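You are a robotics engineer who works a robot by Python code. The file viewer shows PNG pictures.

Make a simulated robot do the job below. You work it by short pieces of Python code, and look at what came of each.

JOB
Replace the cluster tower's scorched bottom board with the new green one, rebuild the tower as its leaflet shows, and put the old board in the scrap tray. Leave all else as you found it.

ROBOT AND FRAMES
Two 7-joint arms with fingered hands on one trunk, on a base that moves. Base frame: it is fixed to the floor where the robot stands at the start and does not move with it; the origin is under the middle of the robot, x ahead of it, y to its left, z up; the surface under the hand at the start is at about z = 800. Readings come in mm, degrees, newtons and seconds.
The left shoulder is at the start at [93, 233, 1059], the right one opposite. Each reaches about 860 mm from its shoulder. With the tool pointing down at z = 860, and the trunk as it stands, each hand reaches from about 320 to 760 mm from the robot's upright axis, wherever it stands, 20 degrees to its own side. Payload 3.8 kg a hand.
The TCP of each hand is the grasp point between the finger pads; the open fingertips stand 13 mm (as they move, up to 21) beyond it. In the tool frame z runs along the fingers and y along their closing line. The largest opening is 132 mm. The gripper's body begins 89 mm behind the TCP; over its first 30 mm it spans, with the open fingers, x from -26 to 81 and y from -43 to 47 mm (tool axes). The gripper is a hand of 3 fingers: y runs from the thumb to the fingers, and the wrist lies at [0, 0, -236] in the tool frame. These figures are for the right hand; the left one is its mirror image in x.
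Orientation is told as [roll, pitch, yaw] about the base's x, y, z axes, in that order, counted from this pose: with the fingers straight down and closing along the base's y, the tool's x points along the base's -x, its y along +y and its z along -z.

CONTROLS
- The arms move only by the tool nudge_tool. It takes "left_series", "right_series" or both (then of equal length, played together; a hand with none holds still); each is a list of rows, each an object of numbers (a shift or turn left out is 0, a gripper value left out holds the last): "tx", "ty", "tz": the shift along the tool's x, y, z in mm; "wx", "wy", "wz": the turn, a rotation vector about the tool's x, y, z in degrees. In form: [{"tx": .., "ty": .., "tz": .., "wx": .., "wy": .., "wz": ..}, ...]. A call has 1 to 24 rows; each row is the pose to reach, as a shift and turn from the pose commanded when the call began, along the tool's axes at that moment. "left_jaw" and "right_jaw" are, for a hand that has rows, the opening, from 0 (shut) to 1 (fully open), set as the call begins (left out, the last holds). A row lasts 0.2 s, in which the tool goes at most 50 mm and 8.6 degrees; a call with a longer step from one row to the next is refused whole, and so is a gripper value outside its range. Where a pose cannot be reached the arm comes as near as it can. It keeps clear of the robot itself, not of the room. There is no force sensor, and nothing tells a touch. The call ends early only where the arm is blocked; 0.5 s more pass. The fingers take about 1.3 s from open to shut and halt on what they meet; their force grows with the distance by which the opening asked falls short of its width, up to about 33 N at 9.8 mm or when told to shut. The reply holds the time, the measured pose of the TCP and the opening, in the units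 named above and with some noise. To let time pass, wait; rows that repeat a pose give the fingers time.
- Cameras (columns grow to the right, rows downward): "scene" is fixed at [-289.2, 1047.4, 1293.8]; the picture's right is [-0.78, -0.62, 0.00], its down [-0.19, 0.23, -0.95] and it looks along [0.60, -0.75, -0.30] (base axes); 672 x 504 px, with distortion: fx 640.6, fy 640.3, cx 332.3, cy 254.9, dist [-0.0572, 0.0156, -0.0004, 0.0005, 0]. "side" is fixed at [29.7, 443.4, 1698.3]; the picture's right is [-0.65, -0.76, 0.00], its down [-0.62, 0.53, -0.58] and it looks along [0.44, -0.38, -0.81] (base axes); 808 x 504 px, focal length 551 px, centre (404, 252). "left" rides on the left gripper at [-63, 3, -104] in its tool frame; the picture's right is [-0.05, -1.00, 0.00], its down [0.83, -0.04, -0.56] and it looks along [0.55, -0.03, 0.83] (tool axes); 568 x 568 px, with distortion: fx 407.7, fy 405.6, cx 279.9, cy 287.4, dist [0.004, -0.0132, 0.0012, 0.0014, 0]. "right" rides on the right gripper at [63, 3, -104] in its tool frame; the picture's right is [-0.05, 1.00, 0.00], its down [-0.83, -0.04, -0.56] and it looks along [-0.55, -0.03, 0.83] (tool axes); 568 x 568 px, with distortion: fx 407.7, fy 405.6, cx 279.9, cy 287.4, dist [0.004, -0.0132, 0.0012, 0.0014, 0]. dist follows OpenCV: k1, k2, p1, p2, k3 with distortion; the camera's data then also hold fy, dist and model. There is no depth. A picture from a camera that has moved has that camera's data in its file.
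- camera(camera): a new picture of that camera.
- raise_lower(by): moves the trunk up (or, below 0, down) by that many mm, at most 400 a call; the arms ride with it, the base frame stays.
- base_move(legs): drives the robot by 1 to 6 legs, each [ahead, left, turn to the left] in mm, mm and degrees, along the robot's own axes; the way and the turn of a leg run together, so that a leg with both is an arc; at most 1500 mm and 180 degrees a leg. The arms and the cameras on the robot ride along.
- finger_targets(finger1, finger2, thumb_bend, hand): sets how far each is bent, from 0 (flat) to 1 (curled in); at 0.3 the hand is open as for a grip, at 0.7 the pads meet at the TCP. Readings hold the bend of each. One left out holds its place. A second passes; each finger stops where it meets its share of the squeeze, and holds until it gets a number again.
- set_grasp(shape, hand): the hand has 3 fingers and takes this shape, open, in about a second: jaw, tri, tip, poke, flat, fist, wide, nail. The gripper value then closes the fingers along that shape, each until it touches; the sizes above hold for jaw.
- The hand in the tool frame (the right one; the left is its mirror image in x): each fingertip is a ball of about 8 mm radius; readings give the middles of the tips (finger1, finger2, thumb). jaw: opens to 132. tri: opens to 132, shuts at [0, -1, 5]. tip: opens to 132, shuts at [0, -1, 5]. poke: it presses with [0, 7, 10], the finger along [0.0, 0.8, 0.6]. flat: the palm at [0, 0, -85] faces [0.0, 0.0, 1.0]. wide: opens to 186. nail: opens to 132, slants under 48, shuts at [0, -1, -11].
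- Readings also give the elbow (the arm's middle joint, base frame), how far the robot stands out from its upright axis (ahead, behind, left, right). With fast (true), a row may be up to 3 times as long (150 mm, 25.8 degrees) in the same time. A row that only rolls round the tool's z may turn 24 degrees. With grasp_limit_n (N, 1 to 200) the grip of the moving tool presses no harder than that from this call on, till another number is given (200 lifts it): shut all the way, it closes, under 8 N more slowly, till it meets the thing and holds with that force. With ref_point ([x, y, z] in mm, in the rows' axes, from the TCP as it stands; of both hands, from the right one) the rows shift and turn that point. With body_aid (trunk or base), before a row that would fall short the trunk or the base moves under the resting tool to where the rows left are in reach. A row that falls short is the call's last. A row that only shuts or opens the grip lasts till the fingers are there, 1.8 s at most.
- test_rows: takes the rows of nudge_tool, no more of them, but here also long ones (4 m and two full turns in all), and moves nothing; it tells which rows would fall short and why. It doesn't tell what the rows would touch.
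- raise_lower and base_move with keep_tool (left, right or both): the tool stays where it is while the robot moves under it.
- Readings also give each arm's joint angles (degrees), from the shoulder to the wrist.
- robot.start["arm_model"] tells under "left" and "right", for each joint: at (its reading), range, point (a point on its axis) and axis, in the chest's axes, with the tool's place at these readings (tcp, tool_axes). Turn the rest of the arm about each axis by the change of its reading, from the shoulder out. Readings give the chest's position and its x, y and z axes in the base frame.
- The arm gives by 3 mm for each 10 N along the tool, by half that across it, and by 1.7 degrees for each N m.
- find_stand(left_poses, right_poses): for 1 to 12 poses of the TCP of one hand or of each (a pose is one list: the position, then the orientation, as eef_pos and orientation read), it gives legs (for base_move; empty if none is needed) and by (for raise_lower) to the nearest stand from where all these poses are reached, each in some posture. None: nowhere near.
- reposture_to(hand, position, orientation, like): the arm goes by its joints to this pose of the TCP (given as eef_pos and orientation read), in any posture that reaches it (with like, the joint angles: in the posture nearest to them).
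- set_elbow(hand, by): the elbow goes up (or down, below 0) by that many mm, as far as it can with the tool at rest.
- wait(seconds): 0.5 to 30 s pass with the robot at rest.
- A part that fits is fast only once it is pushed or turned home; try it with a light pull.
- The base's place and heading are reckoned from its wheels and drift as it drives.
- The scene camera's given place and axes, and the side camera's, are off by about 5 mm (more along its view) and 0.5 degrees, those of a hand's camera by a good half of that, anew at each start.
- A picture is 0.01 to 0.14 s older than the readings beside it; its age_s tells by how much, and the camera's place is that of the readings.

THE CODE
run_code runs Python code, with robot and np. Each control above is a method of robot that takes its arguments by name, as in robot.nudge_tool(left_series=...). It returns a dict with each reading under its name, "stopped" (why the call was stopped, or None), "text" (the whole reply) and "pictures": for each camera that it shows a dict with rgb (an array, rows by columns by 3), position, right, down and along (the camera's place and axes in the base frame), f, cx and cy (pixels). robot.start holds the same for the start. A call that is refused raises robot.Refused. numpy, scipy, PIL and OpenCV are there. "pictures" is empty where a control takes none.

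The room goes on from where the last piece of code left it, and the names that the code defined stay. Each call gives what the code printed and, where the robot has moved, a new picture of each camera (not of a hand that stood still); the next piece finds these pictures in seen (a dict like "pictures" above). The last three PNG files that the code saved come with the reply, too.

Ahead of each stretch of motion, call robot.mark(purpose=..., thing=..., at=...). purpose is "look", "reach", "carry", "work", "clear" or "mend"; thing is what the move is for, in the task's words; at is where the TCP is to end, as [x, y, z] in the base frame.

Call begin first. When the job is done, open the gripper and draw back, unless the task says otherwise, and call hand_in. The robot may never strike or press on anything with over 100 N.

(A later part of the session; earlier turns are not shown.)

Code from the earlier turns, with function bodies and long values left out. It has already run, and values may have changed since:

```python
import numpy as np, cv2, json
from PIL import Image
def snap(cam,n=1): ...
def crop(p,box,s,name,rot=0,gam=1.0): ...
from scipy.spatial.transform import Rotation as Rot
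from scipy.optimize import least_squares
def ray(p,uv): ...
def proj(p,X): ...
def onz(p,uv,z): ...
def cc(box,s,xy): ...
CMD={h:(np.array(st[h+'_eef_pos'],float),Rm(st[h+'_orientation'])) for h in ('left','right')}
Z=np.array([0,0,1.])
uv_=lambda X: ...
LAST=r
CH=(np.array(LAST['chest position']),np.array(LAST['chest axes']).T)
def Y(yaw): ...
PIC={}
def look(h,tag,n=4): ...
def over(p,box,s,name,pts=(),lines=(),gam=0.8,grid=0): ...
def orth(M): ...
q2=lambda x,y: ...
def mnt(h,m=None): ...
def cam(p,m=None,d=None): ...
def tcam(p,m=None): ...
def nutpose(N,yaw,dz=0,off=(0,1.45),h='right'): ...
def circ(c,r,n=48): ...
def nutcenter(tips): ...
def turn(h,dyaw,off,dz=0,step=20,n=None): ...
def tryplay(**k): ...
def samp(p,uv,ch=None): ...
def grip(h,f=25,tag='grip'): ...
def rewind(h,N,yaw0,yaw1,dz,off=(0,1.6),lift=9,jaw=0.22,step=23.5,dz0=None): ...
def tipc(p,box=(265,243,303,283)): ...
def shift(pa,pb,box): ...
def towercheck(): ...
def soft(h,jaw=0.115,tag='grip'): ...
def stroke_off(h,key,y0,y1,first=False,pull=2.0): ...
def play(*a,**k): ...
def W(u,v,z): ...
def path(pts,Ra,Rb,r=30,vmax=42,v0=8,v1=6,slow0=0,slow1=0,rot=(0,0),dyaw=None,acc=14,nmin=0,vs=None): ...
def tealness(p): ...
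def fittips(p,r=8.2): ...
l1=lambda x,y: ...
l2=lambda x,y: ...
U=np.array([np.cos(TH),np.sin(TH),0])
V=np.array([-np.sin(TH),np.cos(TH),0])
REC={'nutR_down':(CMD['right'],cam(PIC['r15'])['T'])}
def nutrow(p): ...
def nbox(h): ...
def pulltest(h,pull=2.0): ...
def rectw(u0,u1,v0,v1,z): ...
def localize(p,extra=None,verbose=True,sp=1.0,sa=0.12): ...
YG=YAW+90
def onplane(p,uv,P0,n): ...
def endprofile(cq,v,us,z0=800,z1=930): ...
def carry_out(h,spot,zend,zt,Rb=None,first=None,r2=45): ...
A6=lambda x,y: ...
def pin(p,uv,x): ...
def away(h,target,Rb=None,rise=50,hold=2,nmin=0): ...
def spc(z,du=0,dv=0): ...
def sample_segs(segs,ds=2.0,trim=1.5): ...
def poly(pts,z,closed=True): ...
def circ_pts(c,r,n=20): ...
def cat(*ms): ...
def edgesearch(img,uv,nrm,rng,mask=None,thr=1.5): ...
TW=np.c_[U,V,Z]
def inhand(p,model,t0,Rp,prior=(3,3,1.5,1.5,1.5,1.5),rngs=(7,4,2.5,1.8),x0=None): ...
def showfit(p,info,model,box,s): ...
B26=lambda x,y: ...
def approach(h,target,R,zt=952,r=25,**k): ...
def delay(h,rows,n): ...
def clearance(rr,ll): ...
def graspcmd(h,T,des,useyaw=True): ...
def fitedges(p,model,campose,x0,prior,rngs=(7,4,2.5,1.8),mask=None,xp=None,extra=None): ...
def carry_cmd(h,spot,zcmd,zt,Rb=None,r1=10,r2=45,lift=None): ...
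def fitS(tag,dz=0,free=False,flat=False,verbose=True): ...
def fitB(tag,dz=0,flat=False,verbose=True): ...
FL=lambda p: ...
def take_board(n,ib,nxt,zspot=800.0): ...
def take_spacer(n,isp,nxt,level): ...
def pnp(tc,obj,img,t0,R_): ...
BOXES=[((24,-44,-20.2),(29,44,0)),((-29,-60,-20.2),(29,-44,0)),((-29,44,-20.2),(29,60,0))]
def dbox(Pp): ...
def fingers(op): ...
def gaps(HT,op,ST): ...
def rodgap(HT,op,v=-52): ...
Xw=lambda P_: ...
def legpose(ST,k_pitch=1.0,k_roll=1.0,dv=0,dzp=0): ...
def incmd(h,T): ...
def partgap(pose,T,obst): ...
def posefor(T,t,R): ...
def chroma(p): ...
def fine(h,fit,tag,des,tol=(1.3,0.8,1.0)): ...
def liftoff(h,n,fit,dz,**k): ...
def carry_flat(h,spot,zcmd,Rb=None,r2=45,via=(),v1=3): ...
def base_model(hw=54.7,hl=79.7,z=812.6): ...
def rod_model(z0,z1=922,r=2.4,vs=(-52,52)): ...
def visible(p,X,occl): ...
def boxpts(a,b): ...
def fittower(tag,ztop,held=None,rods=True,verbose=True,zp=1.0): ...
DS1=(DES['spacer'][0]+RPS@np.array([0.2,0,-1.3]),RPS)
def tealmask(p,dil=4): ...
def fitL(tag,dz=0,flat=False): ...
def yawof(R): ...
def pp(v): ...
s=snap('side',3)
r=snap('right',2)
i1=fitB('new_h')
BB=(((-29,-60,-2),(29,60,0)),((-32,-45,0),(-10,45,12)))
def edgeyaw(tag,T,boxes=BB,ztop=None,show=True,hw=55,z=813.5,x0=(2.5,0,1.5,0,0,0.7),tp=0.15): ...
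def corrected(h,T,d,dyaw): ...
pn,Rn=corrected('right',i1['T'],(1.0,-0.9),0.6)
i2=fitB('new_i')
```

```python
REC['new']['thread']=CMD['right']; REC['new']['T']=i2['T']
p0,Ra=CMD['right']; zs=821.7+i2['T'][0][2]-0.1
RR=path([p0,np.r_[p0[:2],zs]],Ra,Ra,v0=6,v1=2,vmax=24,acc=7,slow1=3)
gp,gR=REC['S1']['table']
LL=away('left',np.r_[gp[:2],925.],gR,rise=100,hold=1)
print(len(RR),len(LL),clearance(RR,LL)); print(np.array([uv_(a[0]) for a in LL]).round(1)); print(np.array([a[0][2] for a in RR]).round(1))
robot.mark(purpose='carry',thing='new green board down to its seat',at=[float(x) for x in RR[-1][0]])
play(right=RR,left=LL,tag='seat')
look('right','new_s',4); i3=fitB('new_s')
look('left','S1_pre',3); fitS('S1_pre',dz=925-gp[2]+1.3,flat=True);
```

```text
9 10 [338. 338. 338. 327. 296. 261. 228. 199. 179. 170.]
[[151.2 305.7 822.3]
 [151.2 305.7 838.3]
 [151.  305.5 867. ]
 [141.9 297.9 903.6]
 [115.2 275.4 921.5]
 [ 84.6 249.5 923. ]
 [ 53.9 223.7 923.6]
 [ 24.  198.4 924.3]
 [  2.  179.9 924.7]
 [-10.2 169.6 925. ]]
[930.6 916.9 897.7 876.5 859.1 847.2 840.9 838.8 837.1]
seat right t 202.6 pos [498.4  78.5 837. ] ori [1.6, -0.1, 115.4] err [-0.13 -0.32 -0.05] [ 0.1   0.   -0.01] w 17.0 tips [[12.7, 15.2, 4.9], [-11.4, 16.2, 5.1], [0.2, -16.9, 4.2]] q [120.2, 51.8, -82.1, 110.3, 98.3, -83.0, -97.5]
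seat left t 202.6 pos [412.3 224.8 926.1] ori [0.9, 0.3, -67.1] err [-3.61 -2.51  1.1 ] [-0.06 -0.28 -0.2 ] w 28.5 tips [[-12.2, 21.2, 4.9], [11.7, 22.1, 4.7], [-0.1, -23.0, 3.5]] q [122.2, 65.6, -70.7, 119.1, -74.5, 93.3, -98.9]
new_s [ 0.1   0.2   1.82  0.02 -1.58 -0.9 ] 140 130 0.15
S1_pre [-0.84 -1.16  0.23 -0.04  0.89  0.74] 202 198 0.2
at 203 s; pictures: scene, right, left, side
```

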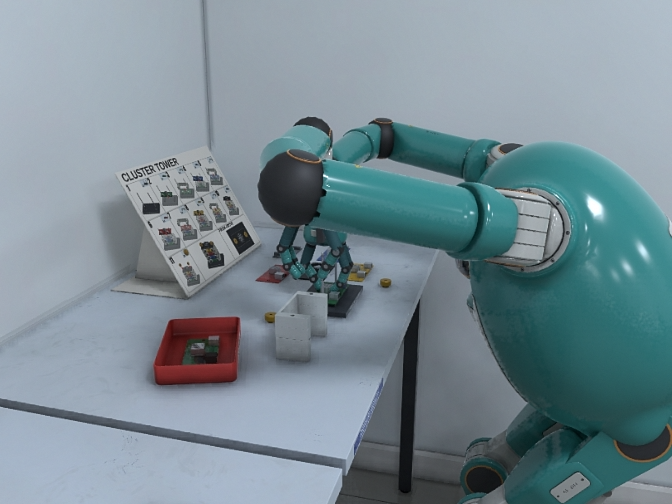

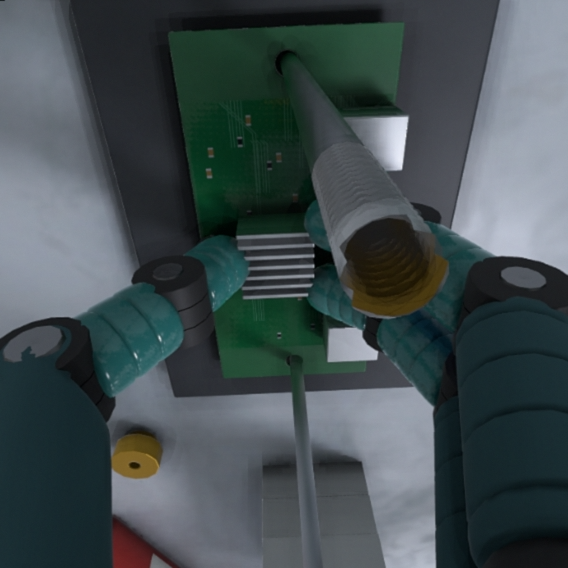

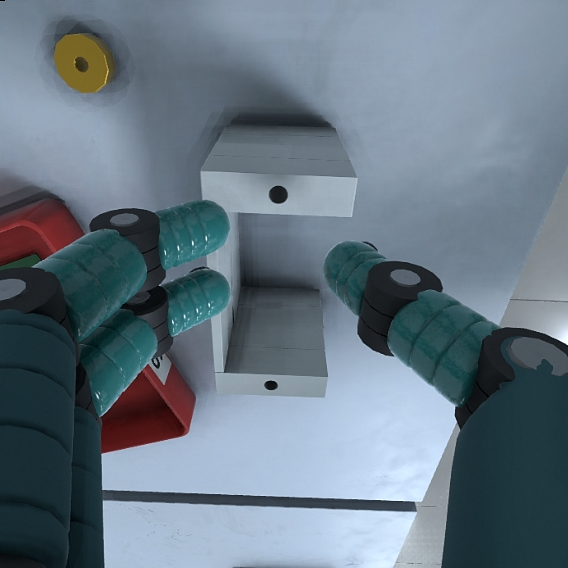

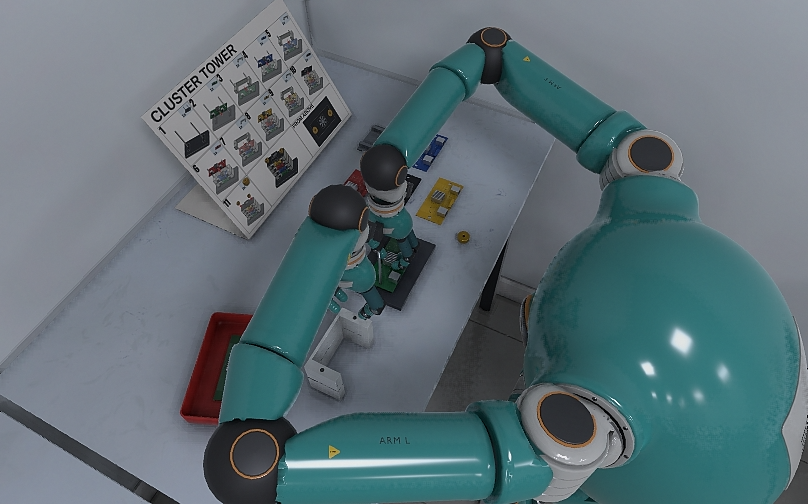

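```python
REC['new']['seat']=CMD['right']
look('left','S1_pre',3); ip=fitS('S1_pre',dz=925-gp[2]+1.3,flat=True)
g,Rg=graspcmd('left',ip['T'],DS1,True); print(uv_(g),yawof(Rg))
LL=[CMD['left']]+path([CMD['left'][0],g],CMD['left'][1],Rg,v0=6,v1=4,vmax=16)
bp,bR=REC['blue']['table']
def leave(h,target,Rb,ztop=957,hold=2,r=(14,45),v1=5):
    """let go in the tower: straight up past the rod tips, over, and down onto the target"""
    p0,Ra=CMD[h]; up=ztop-p0[2]
    return [(p0,Ra)]*(hold-1)+[(p0+Z*0.7,Ra)]+path([p0+Z*0.7,np.r_[p0[:2],ztop],np.r_[target[:2],ztop-5],target],Ra,Rb,r=list(r),v0=8,v1=v1,rot=(up,25))
RR=leave('right',bp,bR,r=(12,70))
print(len(RR),len(LL)); print(np.array([uv_(a[0]) for a in RR]).round(1))
robot.mark(purpose='reach',thing='top spacer of the pile and blue board',at=[float(x) for x in g])
play(right=RR,left=LL,rj=0.21,lj=0.53,tag='reach')
look('right','blue_g',3); ib=fitB('blue_g',flat=True)
look('left','S1_g',3); i0=fitS('S1_g',dz=1.3,flat=True)
```

```text
S1_pre [-0.84 -1.16  0.22 -0.04  0.89  0.74] 202 198 0.2
[-10.11 168.8  880.37] -66.15905860305047
18 5
[[   5.8    0.4  837.1]
 [   5.8    0.4  837.8]
 [   5.8    0.4  851.8]
 [   5.8    0.4  878.5]
 [   5.8    0.4  916.7]
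 [   6.9   -4.1  955.2]
 [  16.3  -42.7  956.3]
 [  25.8  -81.6  955.7]
 [  35.3 -120.6  955.1]
 [  44.8 -159.5  954.5]
 [  54.3 -198.4  953.9]
 [  63.8 -237.3  953.3]
 [  73.3 -276.   949.9]
 [  81.  -307.9  928.5]
 [  83.9 -319.6  890.9]
 [  84.  -320.   854.6]
 [  84.  -320.   830.7]
 [  84.  -320.   819.6]]
reach right t 207.2 pos [ 699.4 -184.2  819.3] ori [-0.2, -0.1, 113.6] err [ 0.53 -1.02 -0.3 ] [ 0.17 -0.14 -0.09] w 26.9 tips [[12.0, 21.9, 5.4], [-12.1, 20.9, 5.5], [-0.3, -23.0, 3.8]] q [106.0, 88.9, -82.2, 98.3, 98.5, -78.7, -146.8]
reach left t 207.2 pos [416.4 225.6 882.6] ori [0.5, 0.4, -66.3] err [ 0.1  -1.02  2.23] [-0.12  0.14 -0.14] w 69.4 tips [[-12.3, 42.3, 5.1], [12.8, 42.2, 5.0], [-0.7, -44.1, 4.1]] q [118.8, 64.8, -74.8, 120.6, -79.4, 88.7, -97.5]
blue_g [-2.79  2.11  0.17  0.01  0.    4.05] 6 5 0.21
S1_g [-0.17  0.36 -0.75 -0.17  0.45 -0.12] 252 240 0.23
at 207 s; pictures: scene, right, left, side
```

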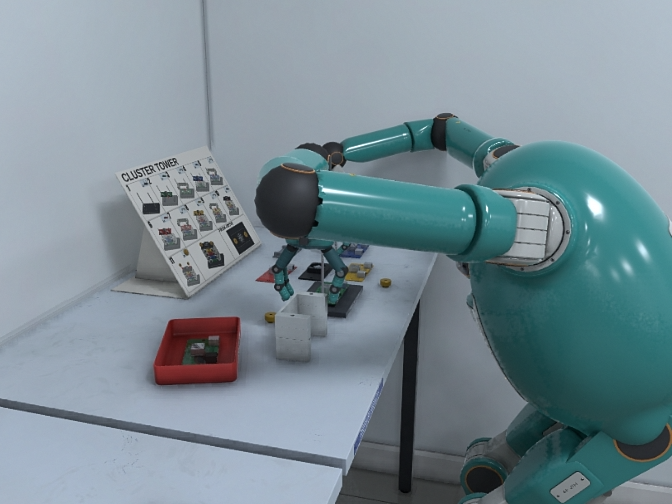

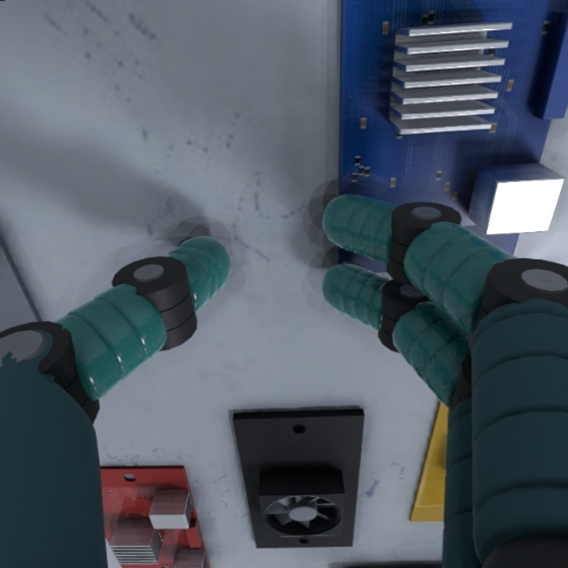

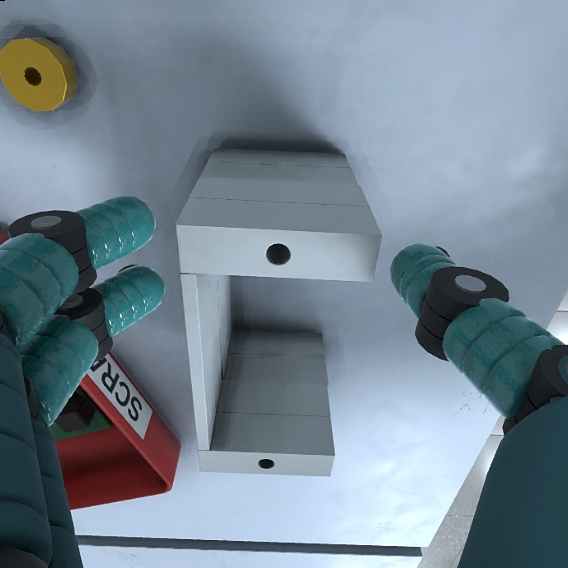

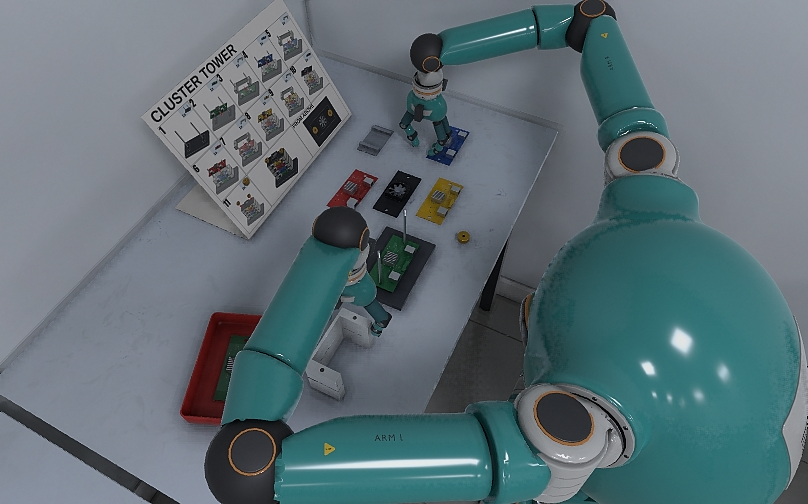

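```python
print(LAST['text'])
s2=snap('side',4)
Image.fromarray(np.hstack([over(s,(340,100,500,260),4,None),over(s2,(340,100,500,260),4,None)])).save('cmp.png')
r['hand']='right'; q=cam(r)
print('before: corners',uv_(onz(q,[(81,22),(188,14)],802)))
q=cam(PIC['blue_g']); crop(PIC['blue_g'],(300,0,568,320),3,'blue.png',gam=0.7)
print('sink corners',uv_(onz(q,[(401,134),(496,128),(409,28),(511,22)],816)))
```

```text
clock: 207.2
left_eef_pos: [416.4, 225.6, 882.6]
left_orientation: [0.5, 0.4, -66.3]
left_width: 69.4
left_shape: jaw
left_bend: [0.49, 0.49, 0.49]
left_fingertips: [[-12.3, 42.3, 5.1], [12.8, 42.2, 5.0], [-0.7, -44.1, 4.1]]
left_joint angles: [118.8, 64.8, -74.8, 120.6, -79.4, 88.7, -97.5]
left_elbow: [236.9, 463.0, 1119.1]
right_eef_pos: [699.4, -184.2, 819.3]
right_orientation: [-0.2, -0.1, 113.6]
right_width: 26.9
right_shape: jaw
right_bend: [0.62, 0.62, 0.62]
right_fingertips: [[12.0, 21.9, 5.4], [-12.1, 20.9, 5.5], [-0.3, -23.0, 3.8]]
right_joint angles: [106.0, 88.9, -82.2, 98.3, 98.5, -78.7, -146.8]
right_elbow: [513.1, -412.1, 1106.8]
left joints allow a turn about the tool's z of: [70.0, -270.0]
right joints allow a turn about the tool's z of: [320.0, -20.0]
trunk travel left (down, up): [-355.0, 127.0]
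robot x, y, heading: [71.2, -51.6, 23.5]
stands out: [587.0, 280.0, 470.0, 581.0]
chest position: [113.2, -35.6, 1054.2]
chest axes: [[0.8032, 0.3533, -0.4797], [-0.4026, 0.9154, 0.0], [0.4391, 0.1931, 0.8774]]
before: corners [[ 110.3  -262.37  802.  ]
 [  52.53 -262.97  802.  ]]
sink corners [[  51.26 -356.72  816.  ]
 [  28.13 -356.96  816.  ]
 [  51.98 -379.17  816.  ]
 [  30.03 -379.24  816.  ]]
at 207 s; pictures: cmp.png, blue.png
```

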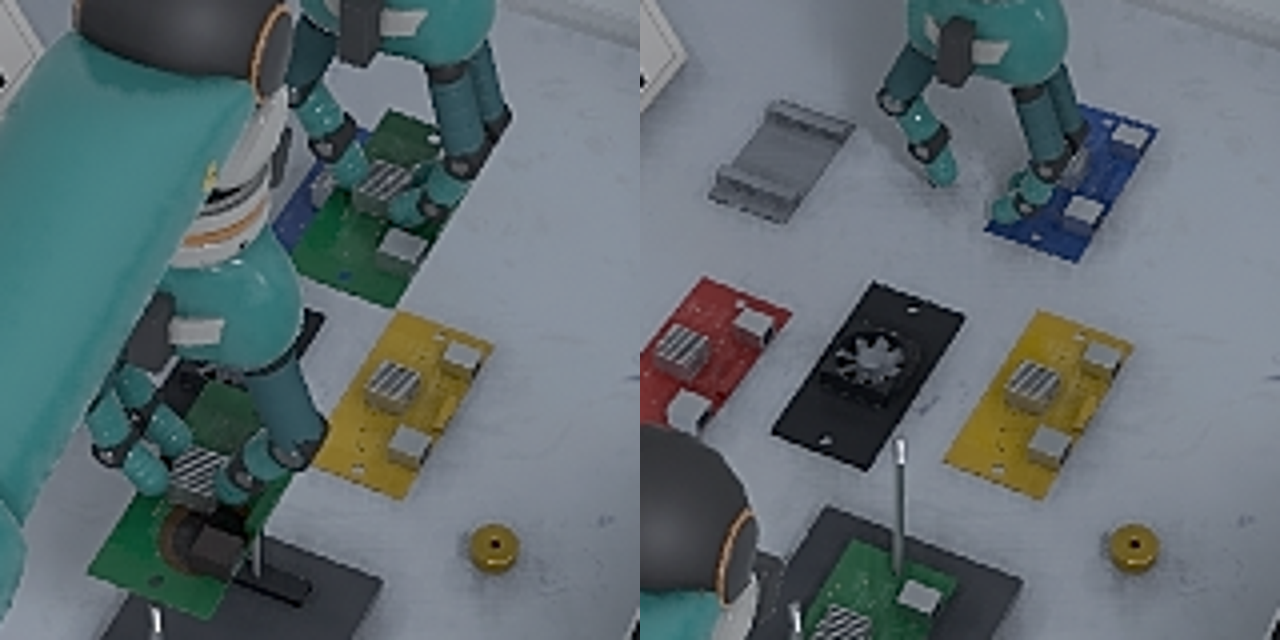

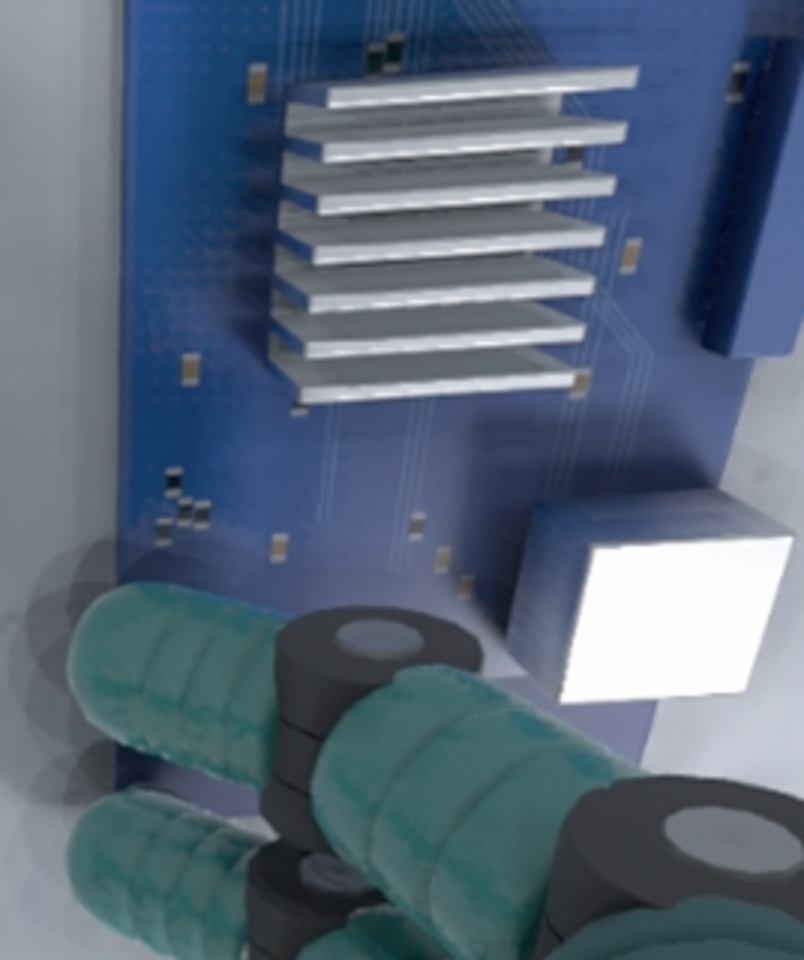

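```python
am=robot.start['arm_model']['right']; print(am)
Cp,Cr=CH
sc=snap('scene',3)
print('wall foot (side)',uv_(onz(s2,[(322,52),(400,77),(480,103),(557,127)],800)))
crop(s2,(280,0,640,300),4,'wall.png',gam=0.8); crop(sc,(180,0,520,340),3,'wall2.png')
print('elbow',uv_(np.array(LAST['right_elbow'])))
```

```text
{'at': [140.21, 63.04, -60.85, 98.5, 122.18, -115.17, -12.25], 'range': [[-66.0, 170.0], [-23.0, 147.0], [-147.0, 147.0], [2.0, 144.0], [-164.0, 164.0], [-115.0, 115.0], [-172.0, 172.0]], 'point': [[20.0, -173.9, 0.0], [33.1, -232.3, 34.5], [76.2, -283.3, 104.4], [177.6, -378.1, 284.8], [187.0, -305.8, 352.7], [179.0, -126.7, 446.8], [205.8, -126.8, 398.8]], 'axis': [[0.0, -0.9553, 0.2955], [0.7684, -0.1891, -0.6114], [0.4458, -0.5273, 0.7234], [-0.8947, -0.2383, 0.3777], [-0.0394, 0.8845, 0.4648], [0.853, -0.2125, 0.4767], [0.4878, -0.0003, -0.873]], 'slides': [False, False, False, False, False, False, False], 'tcp': [294.3, -126.8, 240.5], 'tool_axes': [[-0.873, 0.0004, -0.4878], [0.0005, 1.0, -0.0001], [0.4878, -0.0003, -0.873]]}
wall foot (side) [[ 484.12 -554.77  800.  ]
 [ 248.02 -549.46  800.  ]
 [  24.97 -543.18  800.  ]
 [-171.86 -541.09  800.  ]]
elbow [-178.09 -454.98 1106.8 ]
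at 207 s; pictures: wall.png, wall2.png
```

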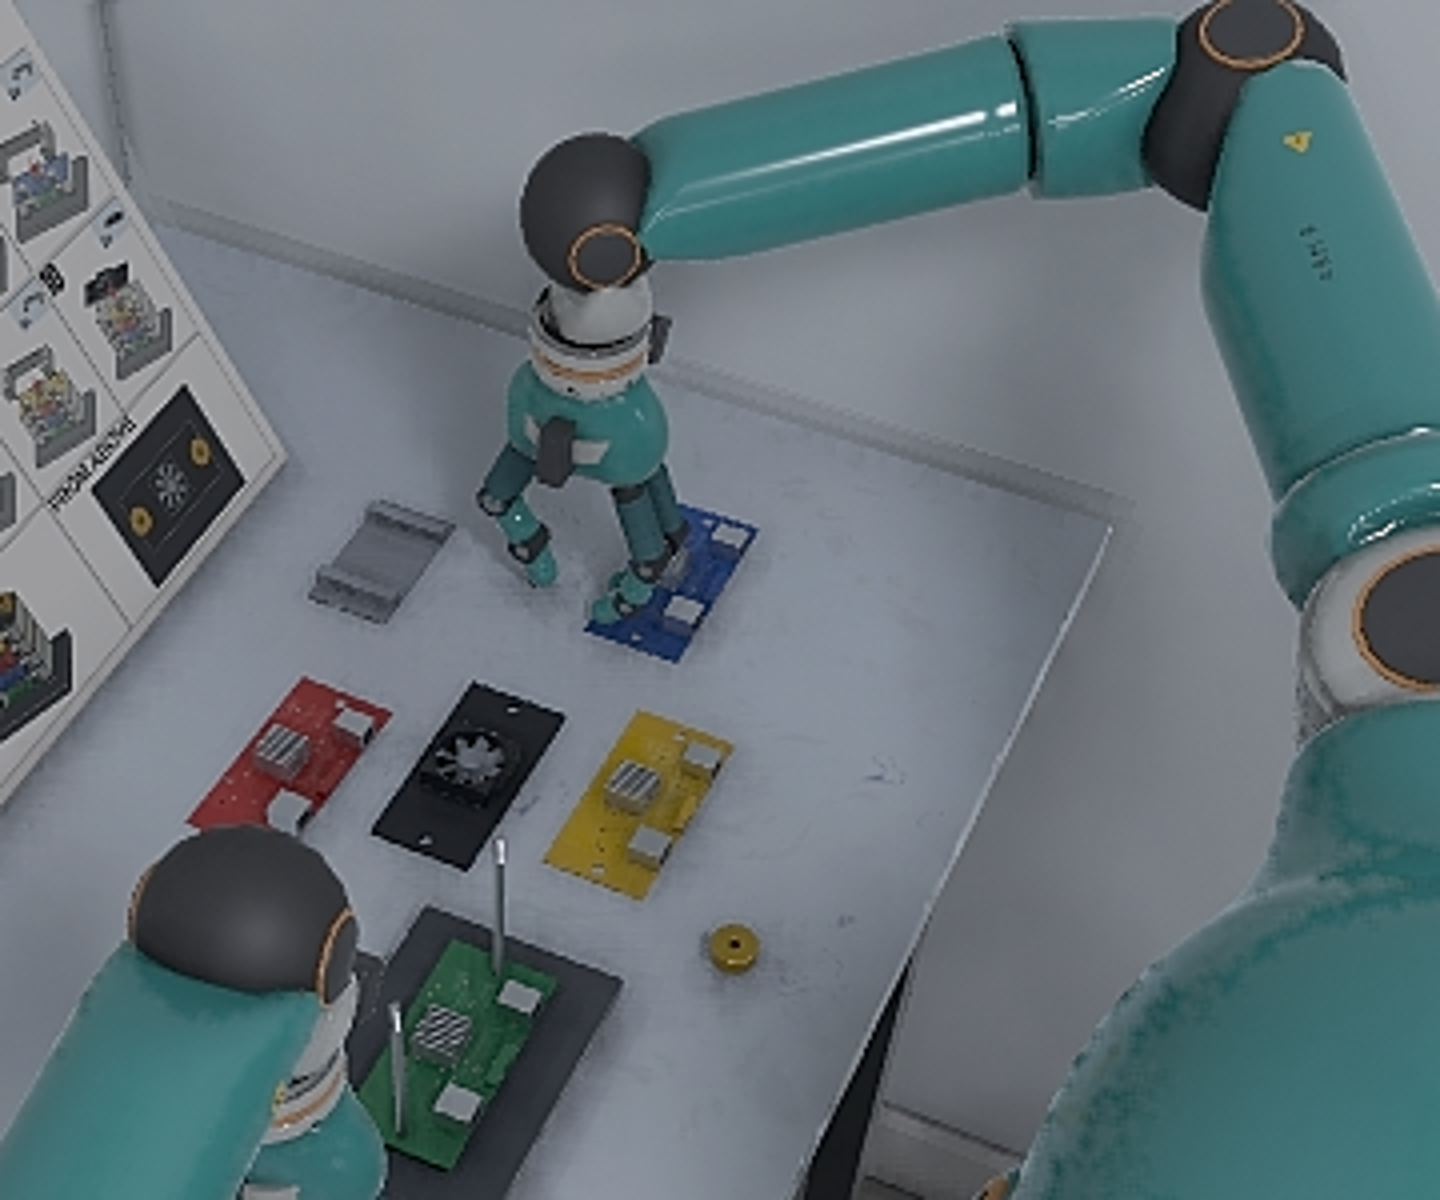

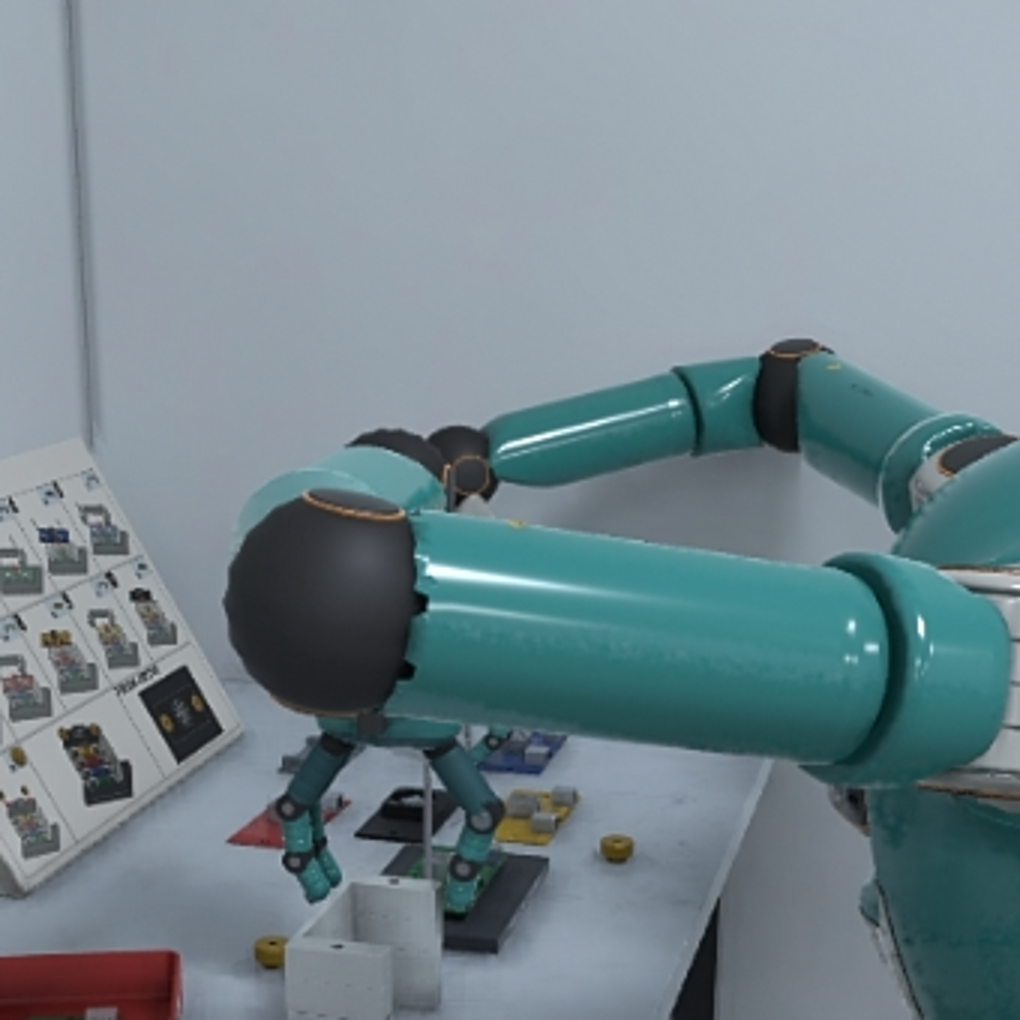

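```python
def fk(h,q,Cp,Cr):
    am=robot.start['arm_model'][h]; P=np.array(am['point'],float); A=np.array(am['axis'],float); A/=np.linalg.norm(A,axis=1)[:,None]
    R=np.eye(3); t=np.zeros(3); pts=[]
    for i in range(7):
        pts.append(R@P[i]+t)
        Ri=Rot.from_rotvec(A[i]*np.radians(q[i]-am['at'][i])).as_matrix(); t=R@(P[i]-Ri@P[i])+t; R=R@Ri
    return Cp+Cr@(R@np.array(am['tcp'])+t),Cr@R@np.array(am['tool_axes']).T,np.array([Cp+Cr@x for x in pts])
q0=np.array(LAST['right_joint angles']); p_,R_,J=fk('right',q0,Cp,Cr); print(p_,LAST['right_eef_pos'],J[3],LAST['right_elbow']); print(uv_(J))
off=np.array(LAST['right_eef_pos'])-p_; eo=np.array(LAST['right_elbow'])-J[3]
def ik(h,p,R,q0,ez=None,w=0.02):
    def res(q):
        a,b,J=fk(h,q,Cp,Cr); e=[a+off-p,Rot.from_matrix(b@R.T).as_rotvec(degrees=True)*3,(q-q0)*w]
        if ez is not None: e.append([J[3][2]+eo[2]-ez])
        return np.concatenate(e)
    q=least_squares(res,q0).x; return q,uv_(fk(h,q,Cp,Cr)[2][3]+eo)
for tgt in (W(84,-320,819.6),W(39.4,-368,819.6),W(39.4,-368,845),W(20,-300,900),W(5,-215,958)):
    print(uv_(tgt))
    for ez in (None,1107,1150,1200,1250,1280):
        q,e_=ik('right',tgt,Y(YG),q0,ez); print('  ',ez,q.round(0),e_.round(0))
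```

```text
[ 699.65 -184.19  818.59] [699.4, -184.2, 819.3] [ 513.99 -413.44 1108.02] [513.1, -412.1, 1106.8]
[[-375.32 -123.42 1044.61]
 [-346.09 -184.78 1056.99]
 [-303.61 -269.97 1073.79]
 [-177.82 -456.57 1108.02]
 [ -82.93 -429.6  1094.01]
 [  83.48 -321.08 1054.92]
 [  83.63 -321.16  999.94]]
[  84.  -320.   819.6]
   None [ 106.   89.  -82.   98.   99.  -79. -147.] [-177. -454. 1107.]
   1107 [ 106.   89.  -82.   98.   99.  -79. -147.] [-177. -454. 1107.]
   1150 [ 129.   88. -112.   98.  106.  -70. -149.] [-172. -440. 1150.]
   1200 [ 149.   80. -142.   97.  117.  -58. -154.] [-161. -409. 1200.]
   1250 [ 160.   66. -167.   96.  139.  -45. -167.] [-140. -349. 1250.]
   1280 [ 162.   47. -187.   98.  179.  -36. -197.] [-112. -258. 1277.]
[  39.4 -368.   819.6]
   None [ 104.   99.  -83.  104.  100.  -76. -152.] [-230. -478. 1120.]
   1107 [  91.   99.  -69.  104.   98.  -79. -151.] [-231. -481. 1107.]
   1150 [ 133.   98. -117.  104.  103.  -70. -153.] [-225. -468. 1150.]
   1200 [ 160.   90. -154.  103.  113.  -58. -157.] [-210. -442. 1200.]
   1250 [ 168.   76. -174.  102.  130.  -45. -167.] [-185. -393. 1250.]
   1280 [ 168.   61. -187.  102.  157.  -36. -187.] [-153. -330. 1280.]
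[  39.4 -368.   845. ]
   None [ 106.  100.  -82.  104.  101.  -80. -152.] [-234. -479. 1126.]
   1107 [  88.   99.  -60.  104.   99.  -84. -151.] [-235. -483. 1107.]
   1150 [ 132.  100. -112.  104.  104.  -75. -153.] [-232. -471. 1150.]
   1200 [ 163.   92. -152.  103.  112.  -64. -157.] [-222. -447. 1200.]
   1250 [ 172.   80. -173.  102.  127.  -52. -165.] [-203. -406. 1250.]
   1280 [ 173.   68. -183.  102.  143.  -43. -177.] [-182. -362. 1280.]
[  20. -300.  900.]
   None [ 113.   98.  -77.  113.  104.  -88. -139.] [-224. -472. 1137.]
   1107 [  91.   96.  -50.  112.  102.  -94. -138.] [-219. -476. 1107.]
   1150 [ 125.   99.  -91.  113.  105.  -86. -140.] [-225. -469. 1150.]
   1200 [ 163.   94. -137.  112.  110.  -75. -143.] [-229. -451. 1200.]
   1250 [ 179.   85. -161.  111.  119.  -64. -148.] [-227. -420. 1250.]
   1280 [ 183.   77. -170.  111.  126.  -57. -153.] [-223. -393. 1280.]
[   5. -215.  958.]
   None [ 123.   90.  -74.  117.  110.  -95. -124.] [-181. -444. 1154.]
   1107 [ 102.   85.  -48.  116.  106. -105. -120.] [-164. -445. 1107.]
   1150 [ 121.   89.  -72.  117.  110.  -96. -123.] [-180. -445. 1150.]
   1200 [ 149.   89. -106.  117.  114.  -86. -127.] [-197. -434. 1200.]
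   1250 [ 172.   84. -136.  116.  120.  -76. -133.] [-211. -412. 1250.]
   1280 [ 181.   78. -148.  116.  125.  -70. -137.] [-219. -391. 1280.]
at 207 s; pictures: none, as the robot has not moved
```

```python
crop(s2,(290,0,340,70),12,'c1.png'); crop(sc,(185,0,245,240),4,'c2.png')
crop(s2,(480,90,600,310),5,'c3.png',gam=0.7)
```

```text
at 207 s; pictures: c1.png, c2.png, c3.png
```

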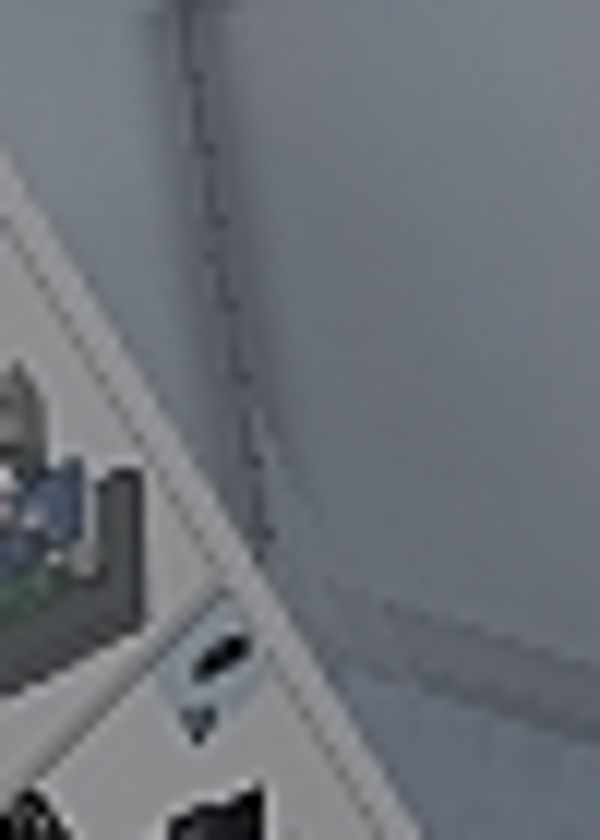

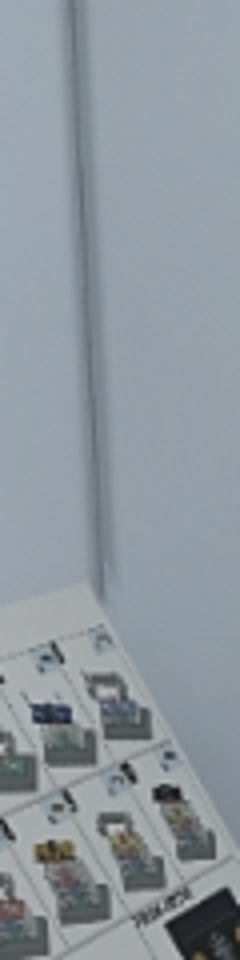

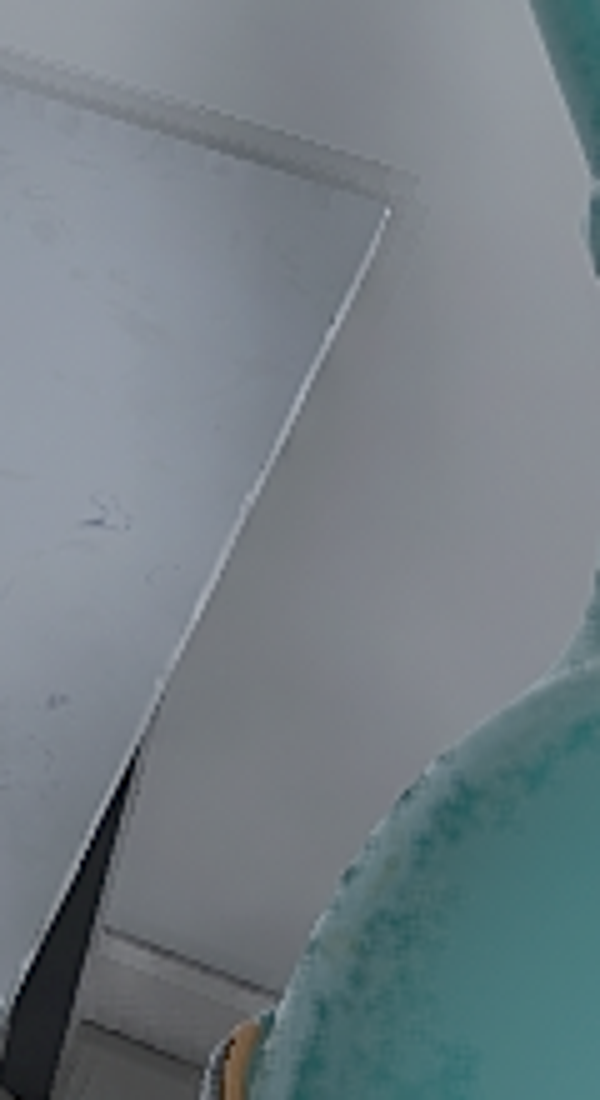

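```python
def hline(p,pxs):
    d=np.array([ray(p,np.array(x,float)) for x in pxs]); d=d[:,:2]/np.linalg.norm(d[:,:2],axis=1)[:,None]; return np.array(p['position'][:2]),d
o1,d1=hline(s2,[cc((290,0),12,x) for x in ((186,25),(222,270),(262,535))]); o2,d2=hline(sc,[cc((185,0),4,x) for x in ((73,20),(87,300),(101,580))])
for a,b in zip(d1,d2):
    t=np.linalg.solve(np.c_[a,-b],o2-o1); print(uv_(np.r_[o1+a*t[0],0]))
print('floor line',uv_(onz(s2,[cc((480,90),5,x) for x in ((85,1021),(200,1064))],0)))
print('table corner',uv_(onz(s2,[cc((480,90),5,x) for x in ((388,207),(10,78))],800)))
# elbow's real radius from the side picture
E=np.array(LAST['right_elbow']); print(proj(s2,E),proj(sc,E), [proj(s2,E-V*d) for d in (50,60,70)])
Image.fromarray(over(s2,(540,0,660,80),7,None,pts=[proj(s2,E),np.array([proj(s2,E+60*(np.cos(a)*U+np.sin(a)*V)) for a in np.radians(np.arange(0,360,15))])])).save('c1.png')
```

```text
[ 533.31 -580.58    0.  ]
[ 532.52 -578.88    0.  ]
[ 533.62 -580.04    0.  ]
floor line [[-134.02 -544.56    0.  ]
 [-219.87 -546.28    0.  ]]
table corner [[-176.26 -527.82  800.  ]
 [  18.45 -537.17  800.  ]]
[584.47  29.7 ] [444.25 131.26] [array([591.36,  15.86]), array([592.7 ,  13.17]), array([594.02,  10.52])]
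at 207 s; pictures: c1.png
```

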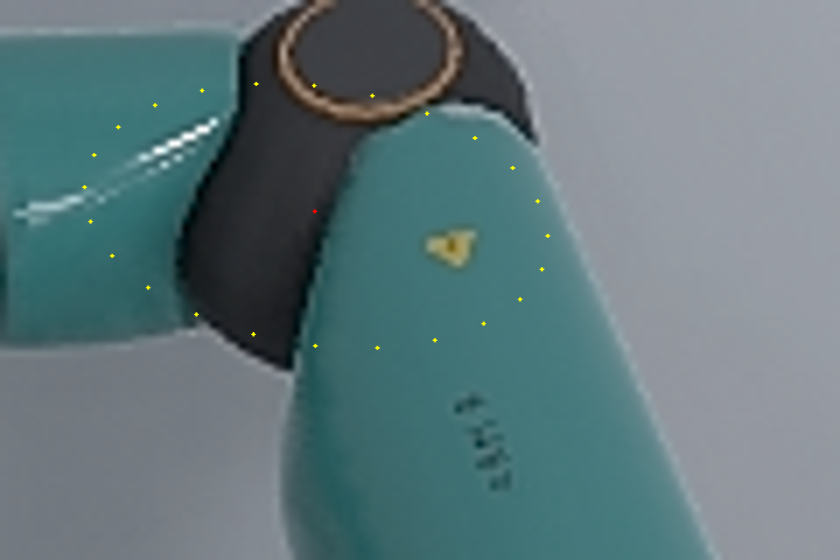

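```python
robot.mark(purpose='mend',thing='blue board that slid aside: lift the hand and raise the elbow clear of the wall',at=[float(x) for x in W(84,-320,848)])
p0,Ra=CMD['right']; pl,Rl=CMD['left']
play(right=path([p0,np.r_[p0[:2],848]],Ra,Ra,v0=5,v1=5,nmin=4),left=[(pl-Z*0.7,Rl)],lj=0.0,grasp_limit_n=22,tag='grip')
r_=robot.set_elbow(hand='right',by=65); LAST=r_; print(r_['text']); print(uv_(np.array(r_['right_elbow'])))
look('left','S1_c',3); i0=fitS('S1_c',dz=1.3,flat=False)
```

```text
grip right t 208.4 pos [ 700.3 -184.3  848. ] ori [-0.3, -0.1, 113.6] err [ 1.43 -1.12  0.  ] [ 0.21 -0.23 -0.09] w 26.9 tips [[12.0, 21.9, 5.4], [-12.1, 20.9, 5.5], [-0.3, -23.0, 3.8]] q [108.2, 89.6, -80.2, 97.9, 99.9, -82.7, -147.2]
grip left t 208.4 pos [416.9 225.7 881.9] ori [0.5, 0.4, -66.3] err [ 0.6  -0.92  2.23] [-0.12  0.14 -0.14] w 52.6 tips [[-12.3, 35.0, 5.2], [12.9, 34.5, 5.4], [-0.4, -33.6, 3.7]] q [118.7, 64.8, -74.8, 120.6, -79.6, 88.6, -97.5]
clock: 210.0
left_eef_pos: [416.8, 225.8, 881.5]
left_orientation: [0.5, 0.4, -66.3]
left_width: 52.6
left_shape: jaw
left_bend: [0.54, 0.54, 0.54]
left_fingertips: [[-12.3, 35.0, 5.2], [12.9, 34.5, 5.4], [-0.4, -33.6, 3.7]]
left_joint angles: [118.7, 64.8, -74.8, 120.6, -79.6, 88.6, -97.5]
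left_elbow: [233.7, 463.1, 1121.0]
right_eef_pos: [700.4, -184.3, 847.8]
right_orientation: [-0.2, -0.1, 113.6]
right_width: 26.9
right_shape: jaw
right_bend: [0.62, 0.62, 0.62]
right_fingertips: [[12.0, 21.9, 5.4], [-12.1, 20.9, 5.5], [-0.3, -23.0, 3.8]]
right_joint angles: [141.5, 86.7, -124.3, 97.4, 110.2, -69.4, -150.9]
right_elbow: [505.2, -391.3, 1177.2]
trunk travel left (down, up): [-355.0, 127.0]
robot x, y, heading: [71.2, -51.6, 23.5]
stands out: [588.0, 280.0, 470.0, 562.0]
chest position: [113.1, -35.6, 1054.0]
chest axes: [[0.803, 0.3532, -0.4799], [-0.4026, 0.9154, 0.0], [0.4393, 0.1932, 0.8773]]
[-176.97 -432.76 1177.2 ]
S1_c [ 0.65  0.31  0.7  -0.09  0.67  0.16] 234 227 0.24
at 210 s; pictures: scene, right, left, side
```

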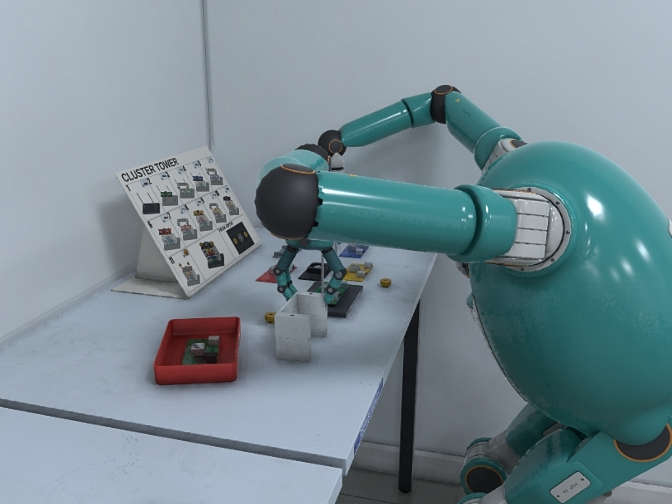

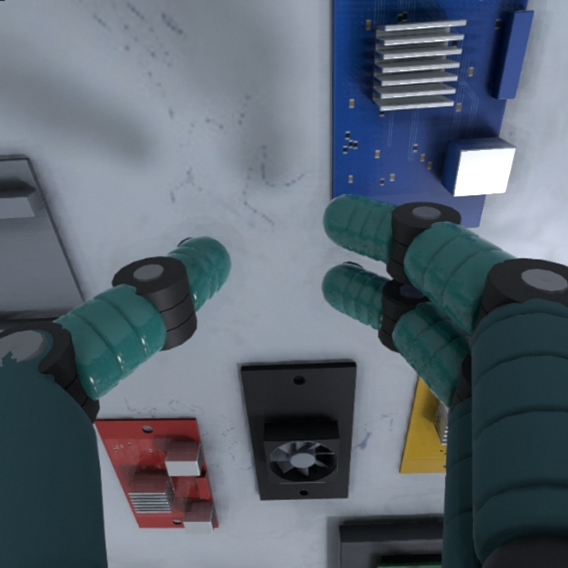

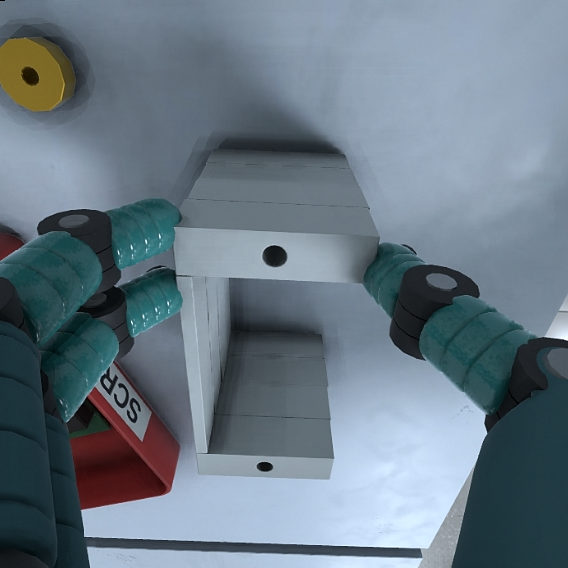

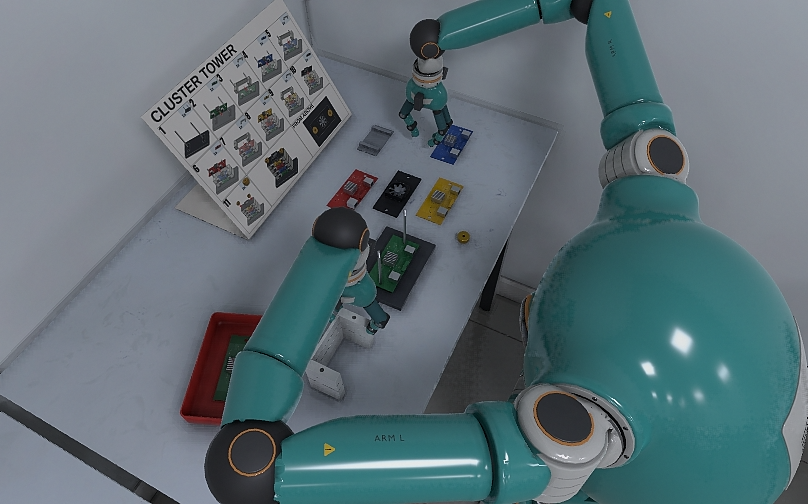

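```python
def tohover(h,T,zc,c=(0.9,1.0),yaw=0.85,ztr=None,r1=40,tilt=False,nmin=0):
    """carry the held part to over the rods; zc: height of its top face"""
    p0,Ra=CMD[h]; Rt=Rot.from_euler('z',yaw,degrees=True).as_matrix()@TW
    pe,Re=posefor(T,W(c[0],c[1],zc),Rt)
    if not tilt:
        Re=Y(yawof(Re)); pe=W(c[0],c[1],zc)-Re@T[0]
    ztr=pe[2]+12 if ztr is None else ztr
    return path([p0,np.r_[p0[:2],ztr],np.r_[pe[:2],ztr],pe],Ra,Re,r=[r1,7],v0=5,v1=3,slow0=3,slow1=4,rot=(15,15),vmax=38,acc=11,nmin=nmin)
LL=tohover('left',i0['T'],950.2)
p0,Ra=CMD['right']; tg=W(39.4,-368,842)-np.array([0.9,-1.0,0])
RR=path([p0,tg],Ra,Y(YG),v0=4,v1=3,vmax=14,acc=5)
print(len(LL),len(RR)); print(np.array([uv_(a[0]) for a in LL]).round(1),yawof(LL[-1][1]))
robot.mark(purpose='carry',thing='first spacer to the rods',at=[float(x) for x in LL[-1][0]])
play(left=LL,right=RR,tag='carry'); print('elbow',uv_(np.array(LAST['right_elbow'])),LAST['stands out'])
look('left','S1_h',4); i1=fitS('S1_h',dz=1.3,free=True)
look('right','blue_p',3); ib=fitB('blue_p',dz=842-818.9,flat=True)
ft=fittower('S1_h',821.7,held=(i1['T'][0],i1['T'][1],BOXES))
Image.fromarray(showfit(PIC['S1_h'],ft,ft['M'],(100,0,480,520),2)).save('fit.png')
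```

```text
13 7
[[-10.1 168.8 885. ]
 [-10.1 168.8 898.1]
 [-10.1 168.8 920.9]
 [ -9.7 160.2 951.3]
 [ -7.9 127.6 962.8]
 [ -6.   92.  962.8]
 [ -4.1  56.3 962.8]
 [ -2.2  20.7 962.8]
 [ -0.5 -11.9 962.8]
 [  0.7 -34.9 962.8]
 [  1.3 -46.  958.1]
 [  1.3 -46.2 953.6]
 [  1.3 -46.2 950.8]] -65.62325686273101
carry right t 212.9 pos [ 676.9 -243.8  841.1] ori [-0.2, -0.1, 113.6] err [ 0.48  0.26 -0.9 ] [ 0.17 -0.14 -0.09] w 26.9 tips [[12.0, 21.9, 5.4], [-12.1, 20.9, 5.5], [-0.3, -23.0, 3.8]] q [140.5, 98.7, -122.3, 103.9, 104.6, -72.5, -153.6]
carry left t 212.9 pos [511.8  34.6 952.1] ori [-0.2, 0.0, -65.8] err [-1.35  0.29  1.3 ] [-0.08  0.18 -0.18] w 52.5 tips [[-12.3, 35.0, 5.2], [12.9, 34.5, 5.4], [-0.4, -33.6, 3.7]] q [134.1, 28.5, -74.5, 85.9, -73.7, 93.8, -91.7]
elbow [-230.65 -466.76 1159.3 ] [543.0, 280.0, 298.0, 595.0]
S1_h [ 0.66  0.06  0.33 -1.14  0.88  0.36] 269 257 0.26
blue_p [ 0.17 -0.4   0.33  0.22  0.36  0.92] 156 145 0.15
S1_h x [-0.52 -0.7   3.14  0.02  0.03  0.8 ] n 234 212 0.19 sd [0.05 0.47 0.28 0.12 0.04 0.03] | tcp [ -0.23 -45.34 948.17] -cmd [-1.54  0.87 -2.63] yaw -0.95
at 213 s; pictures: scene, right, left, side, fit.png
```

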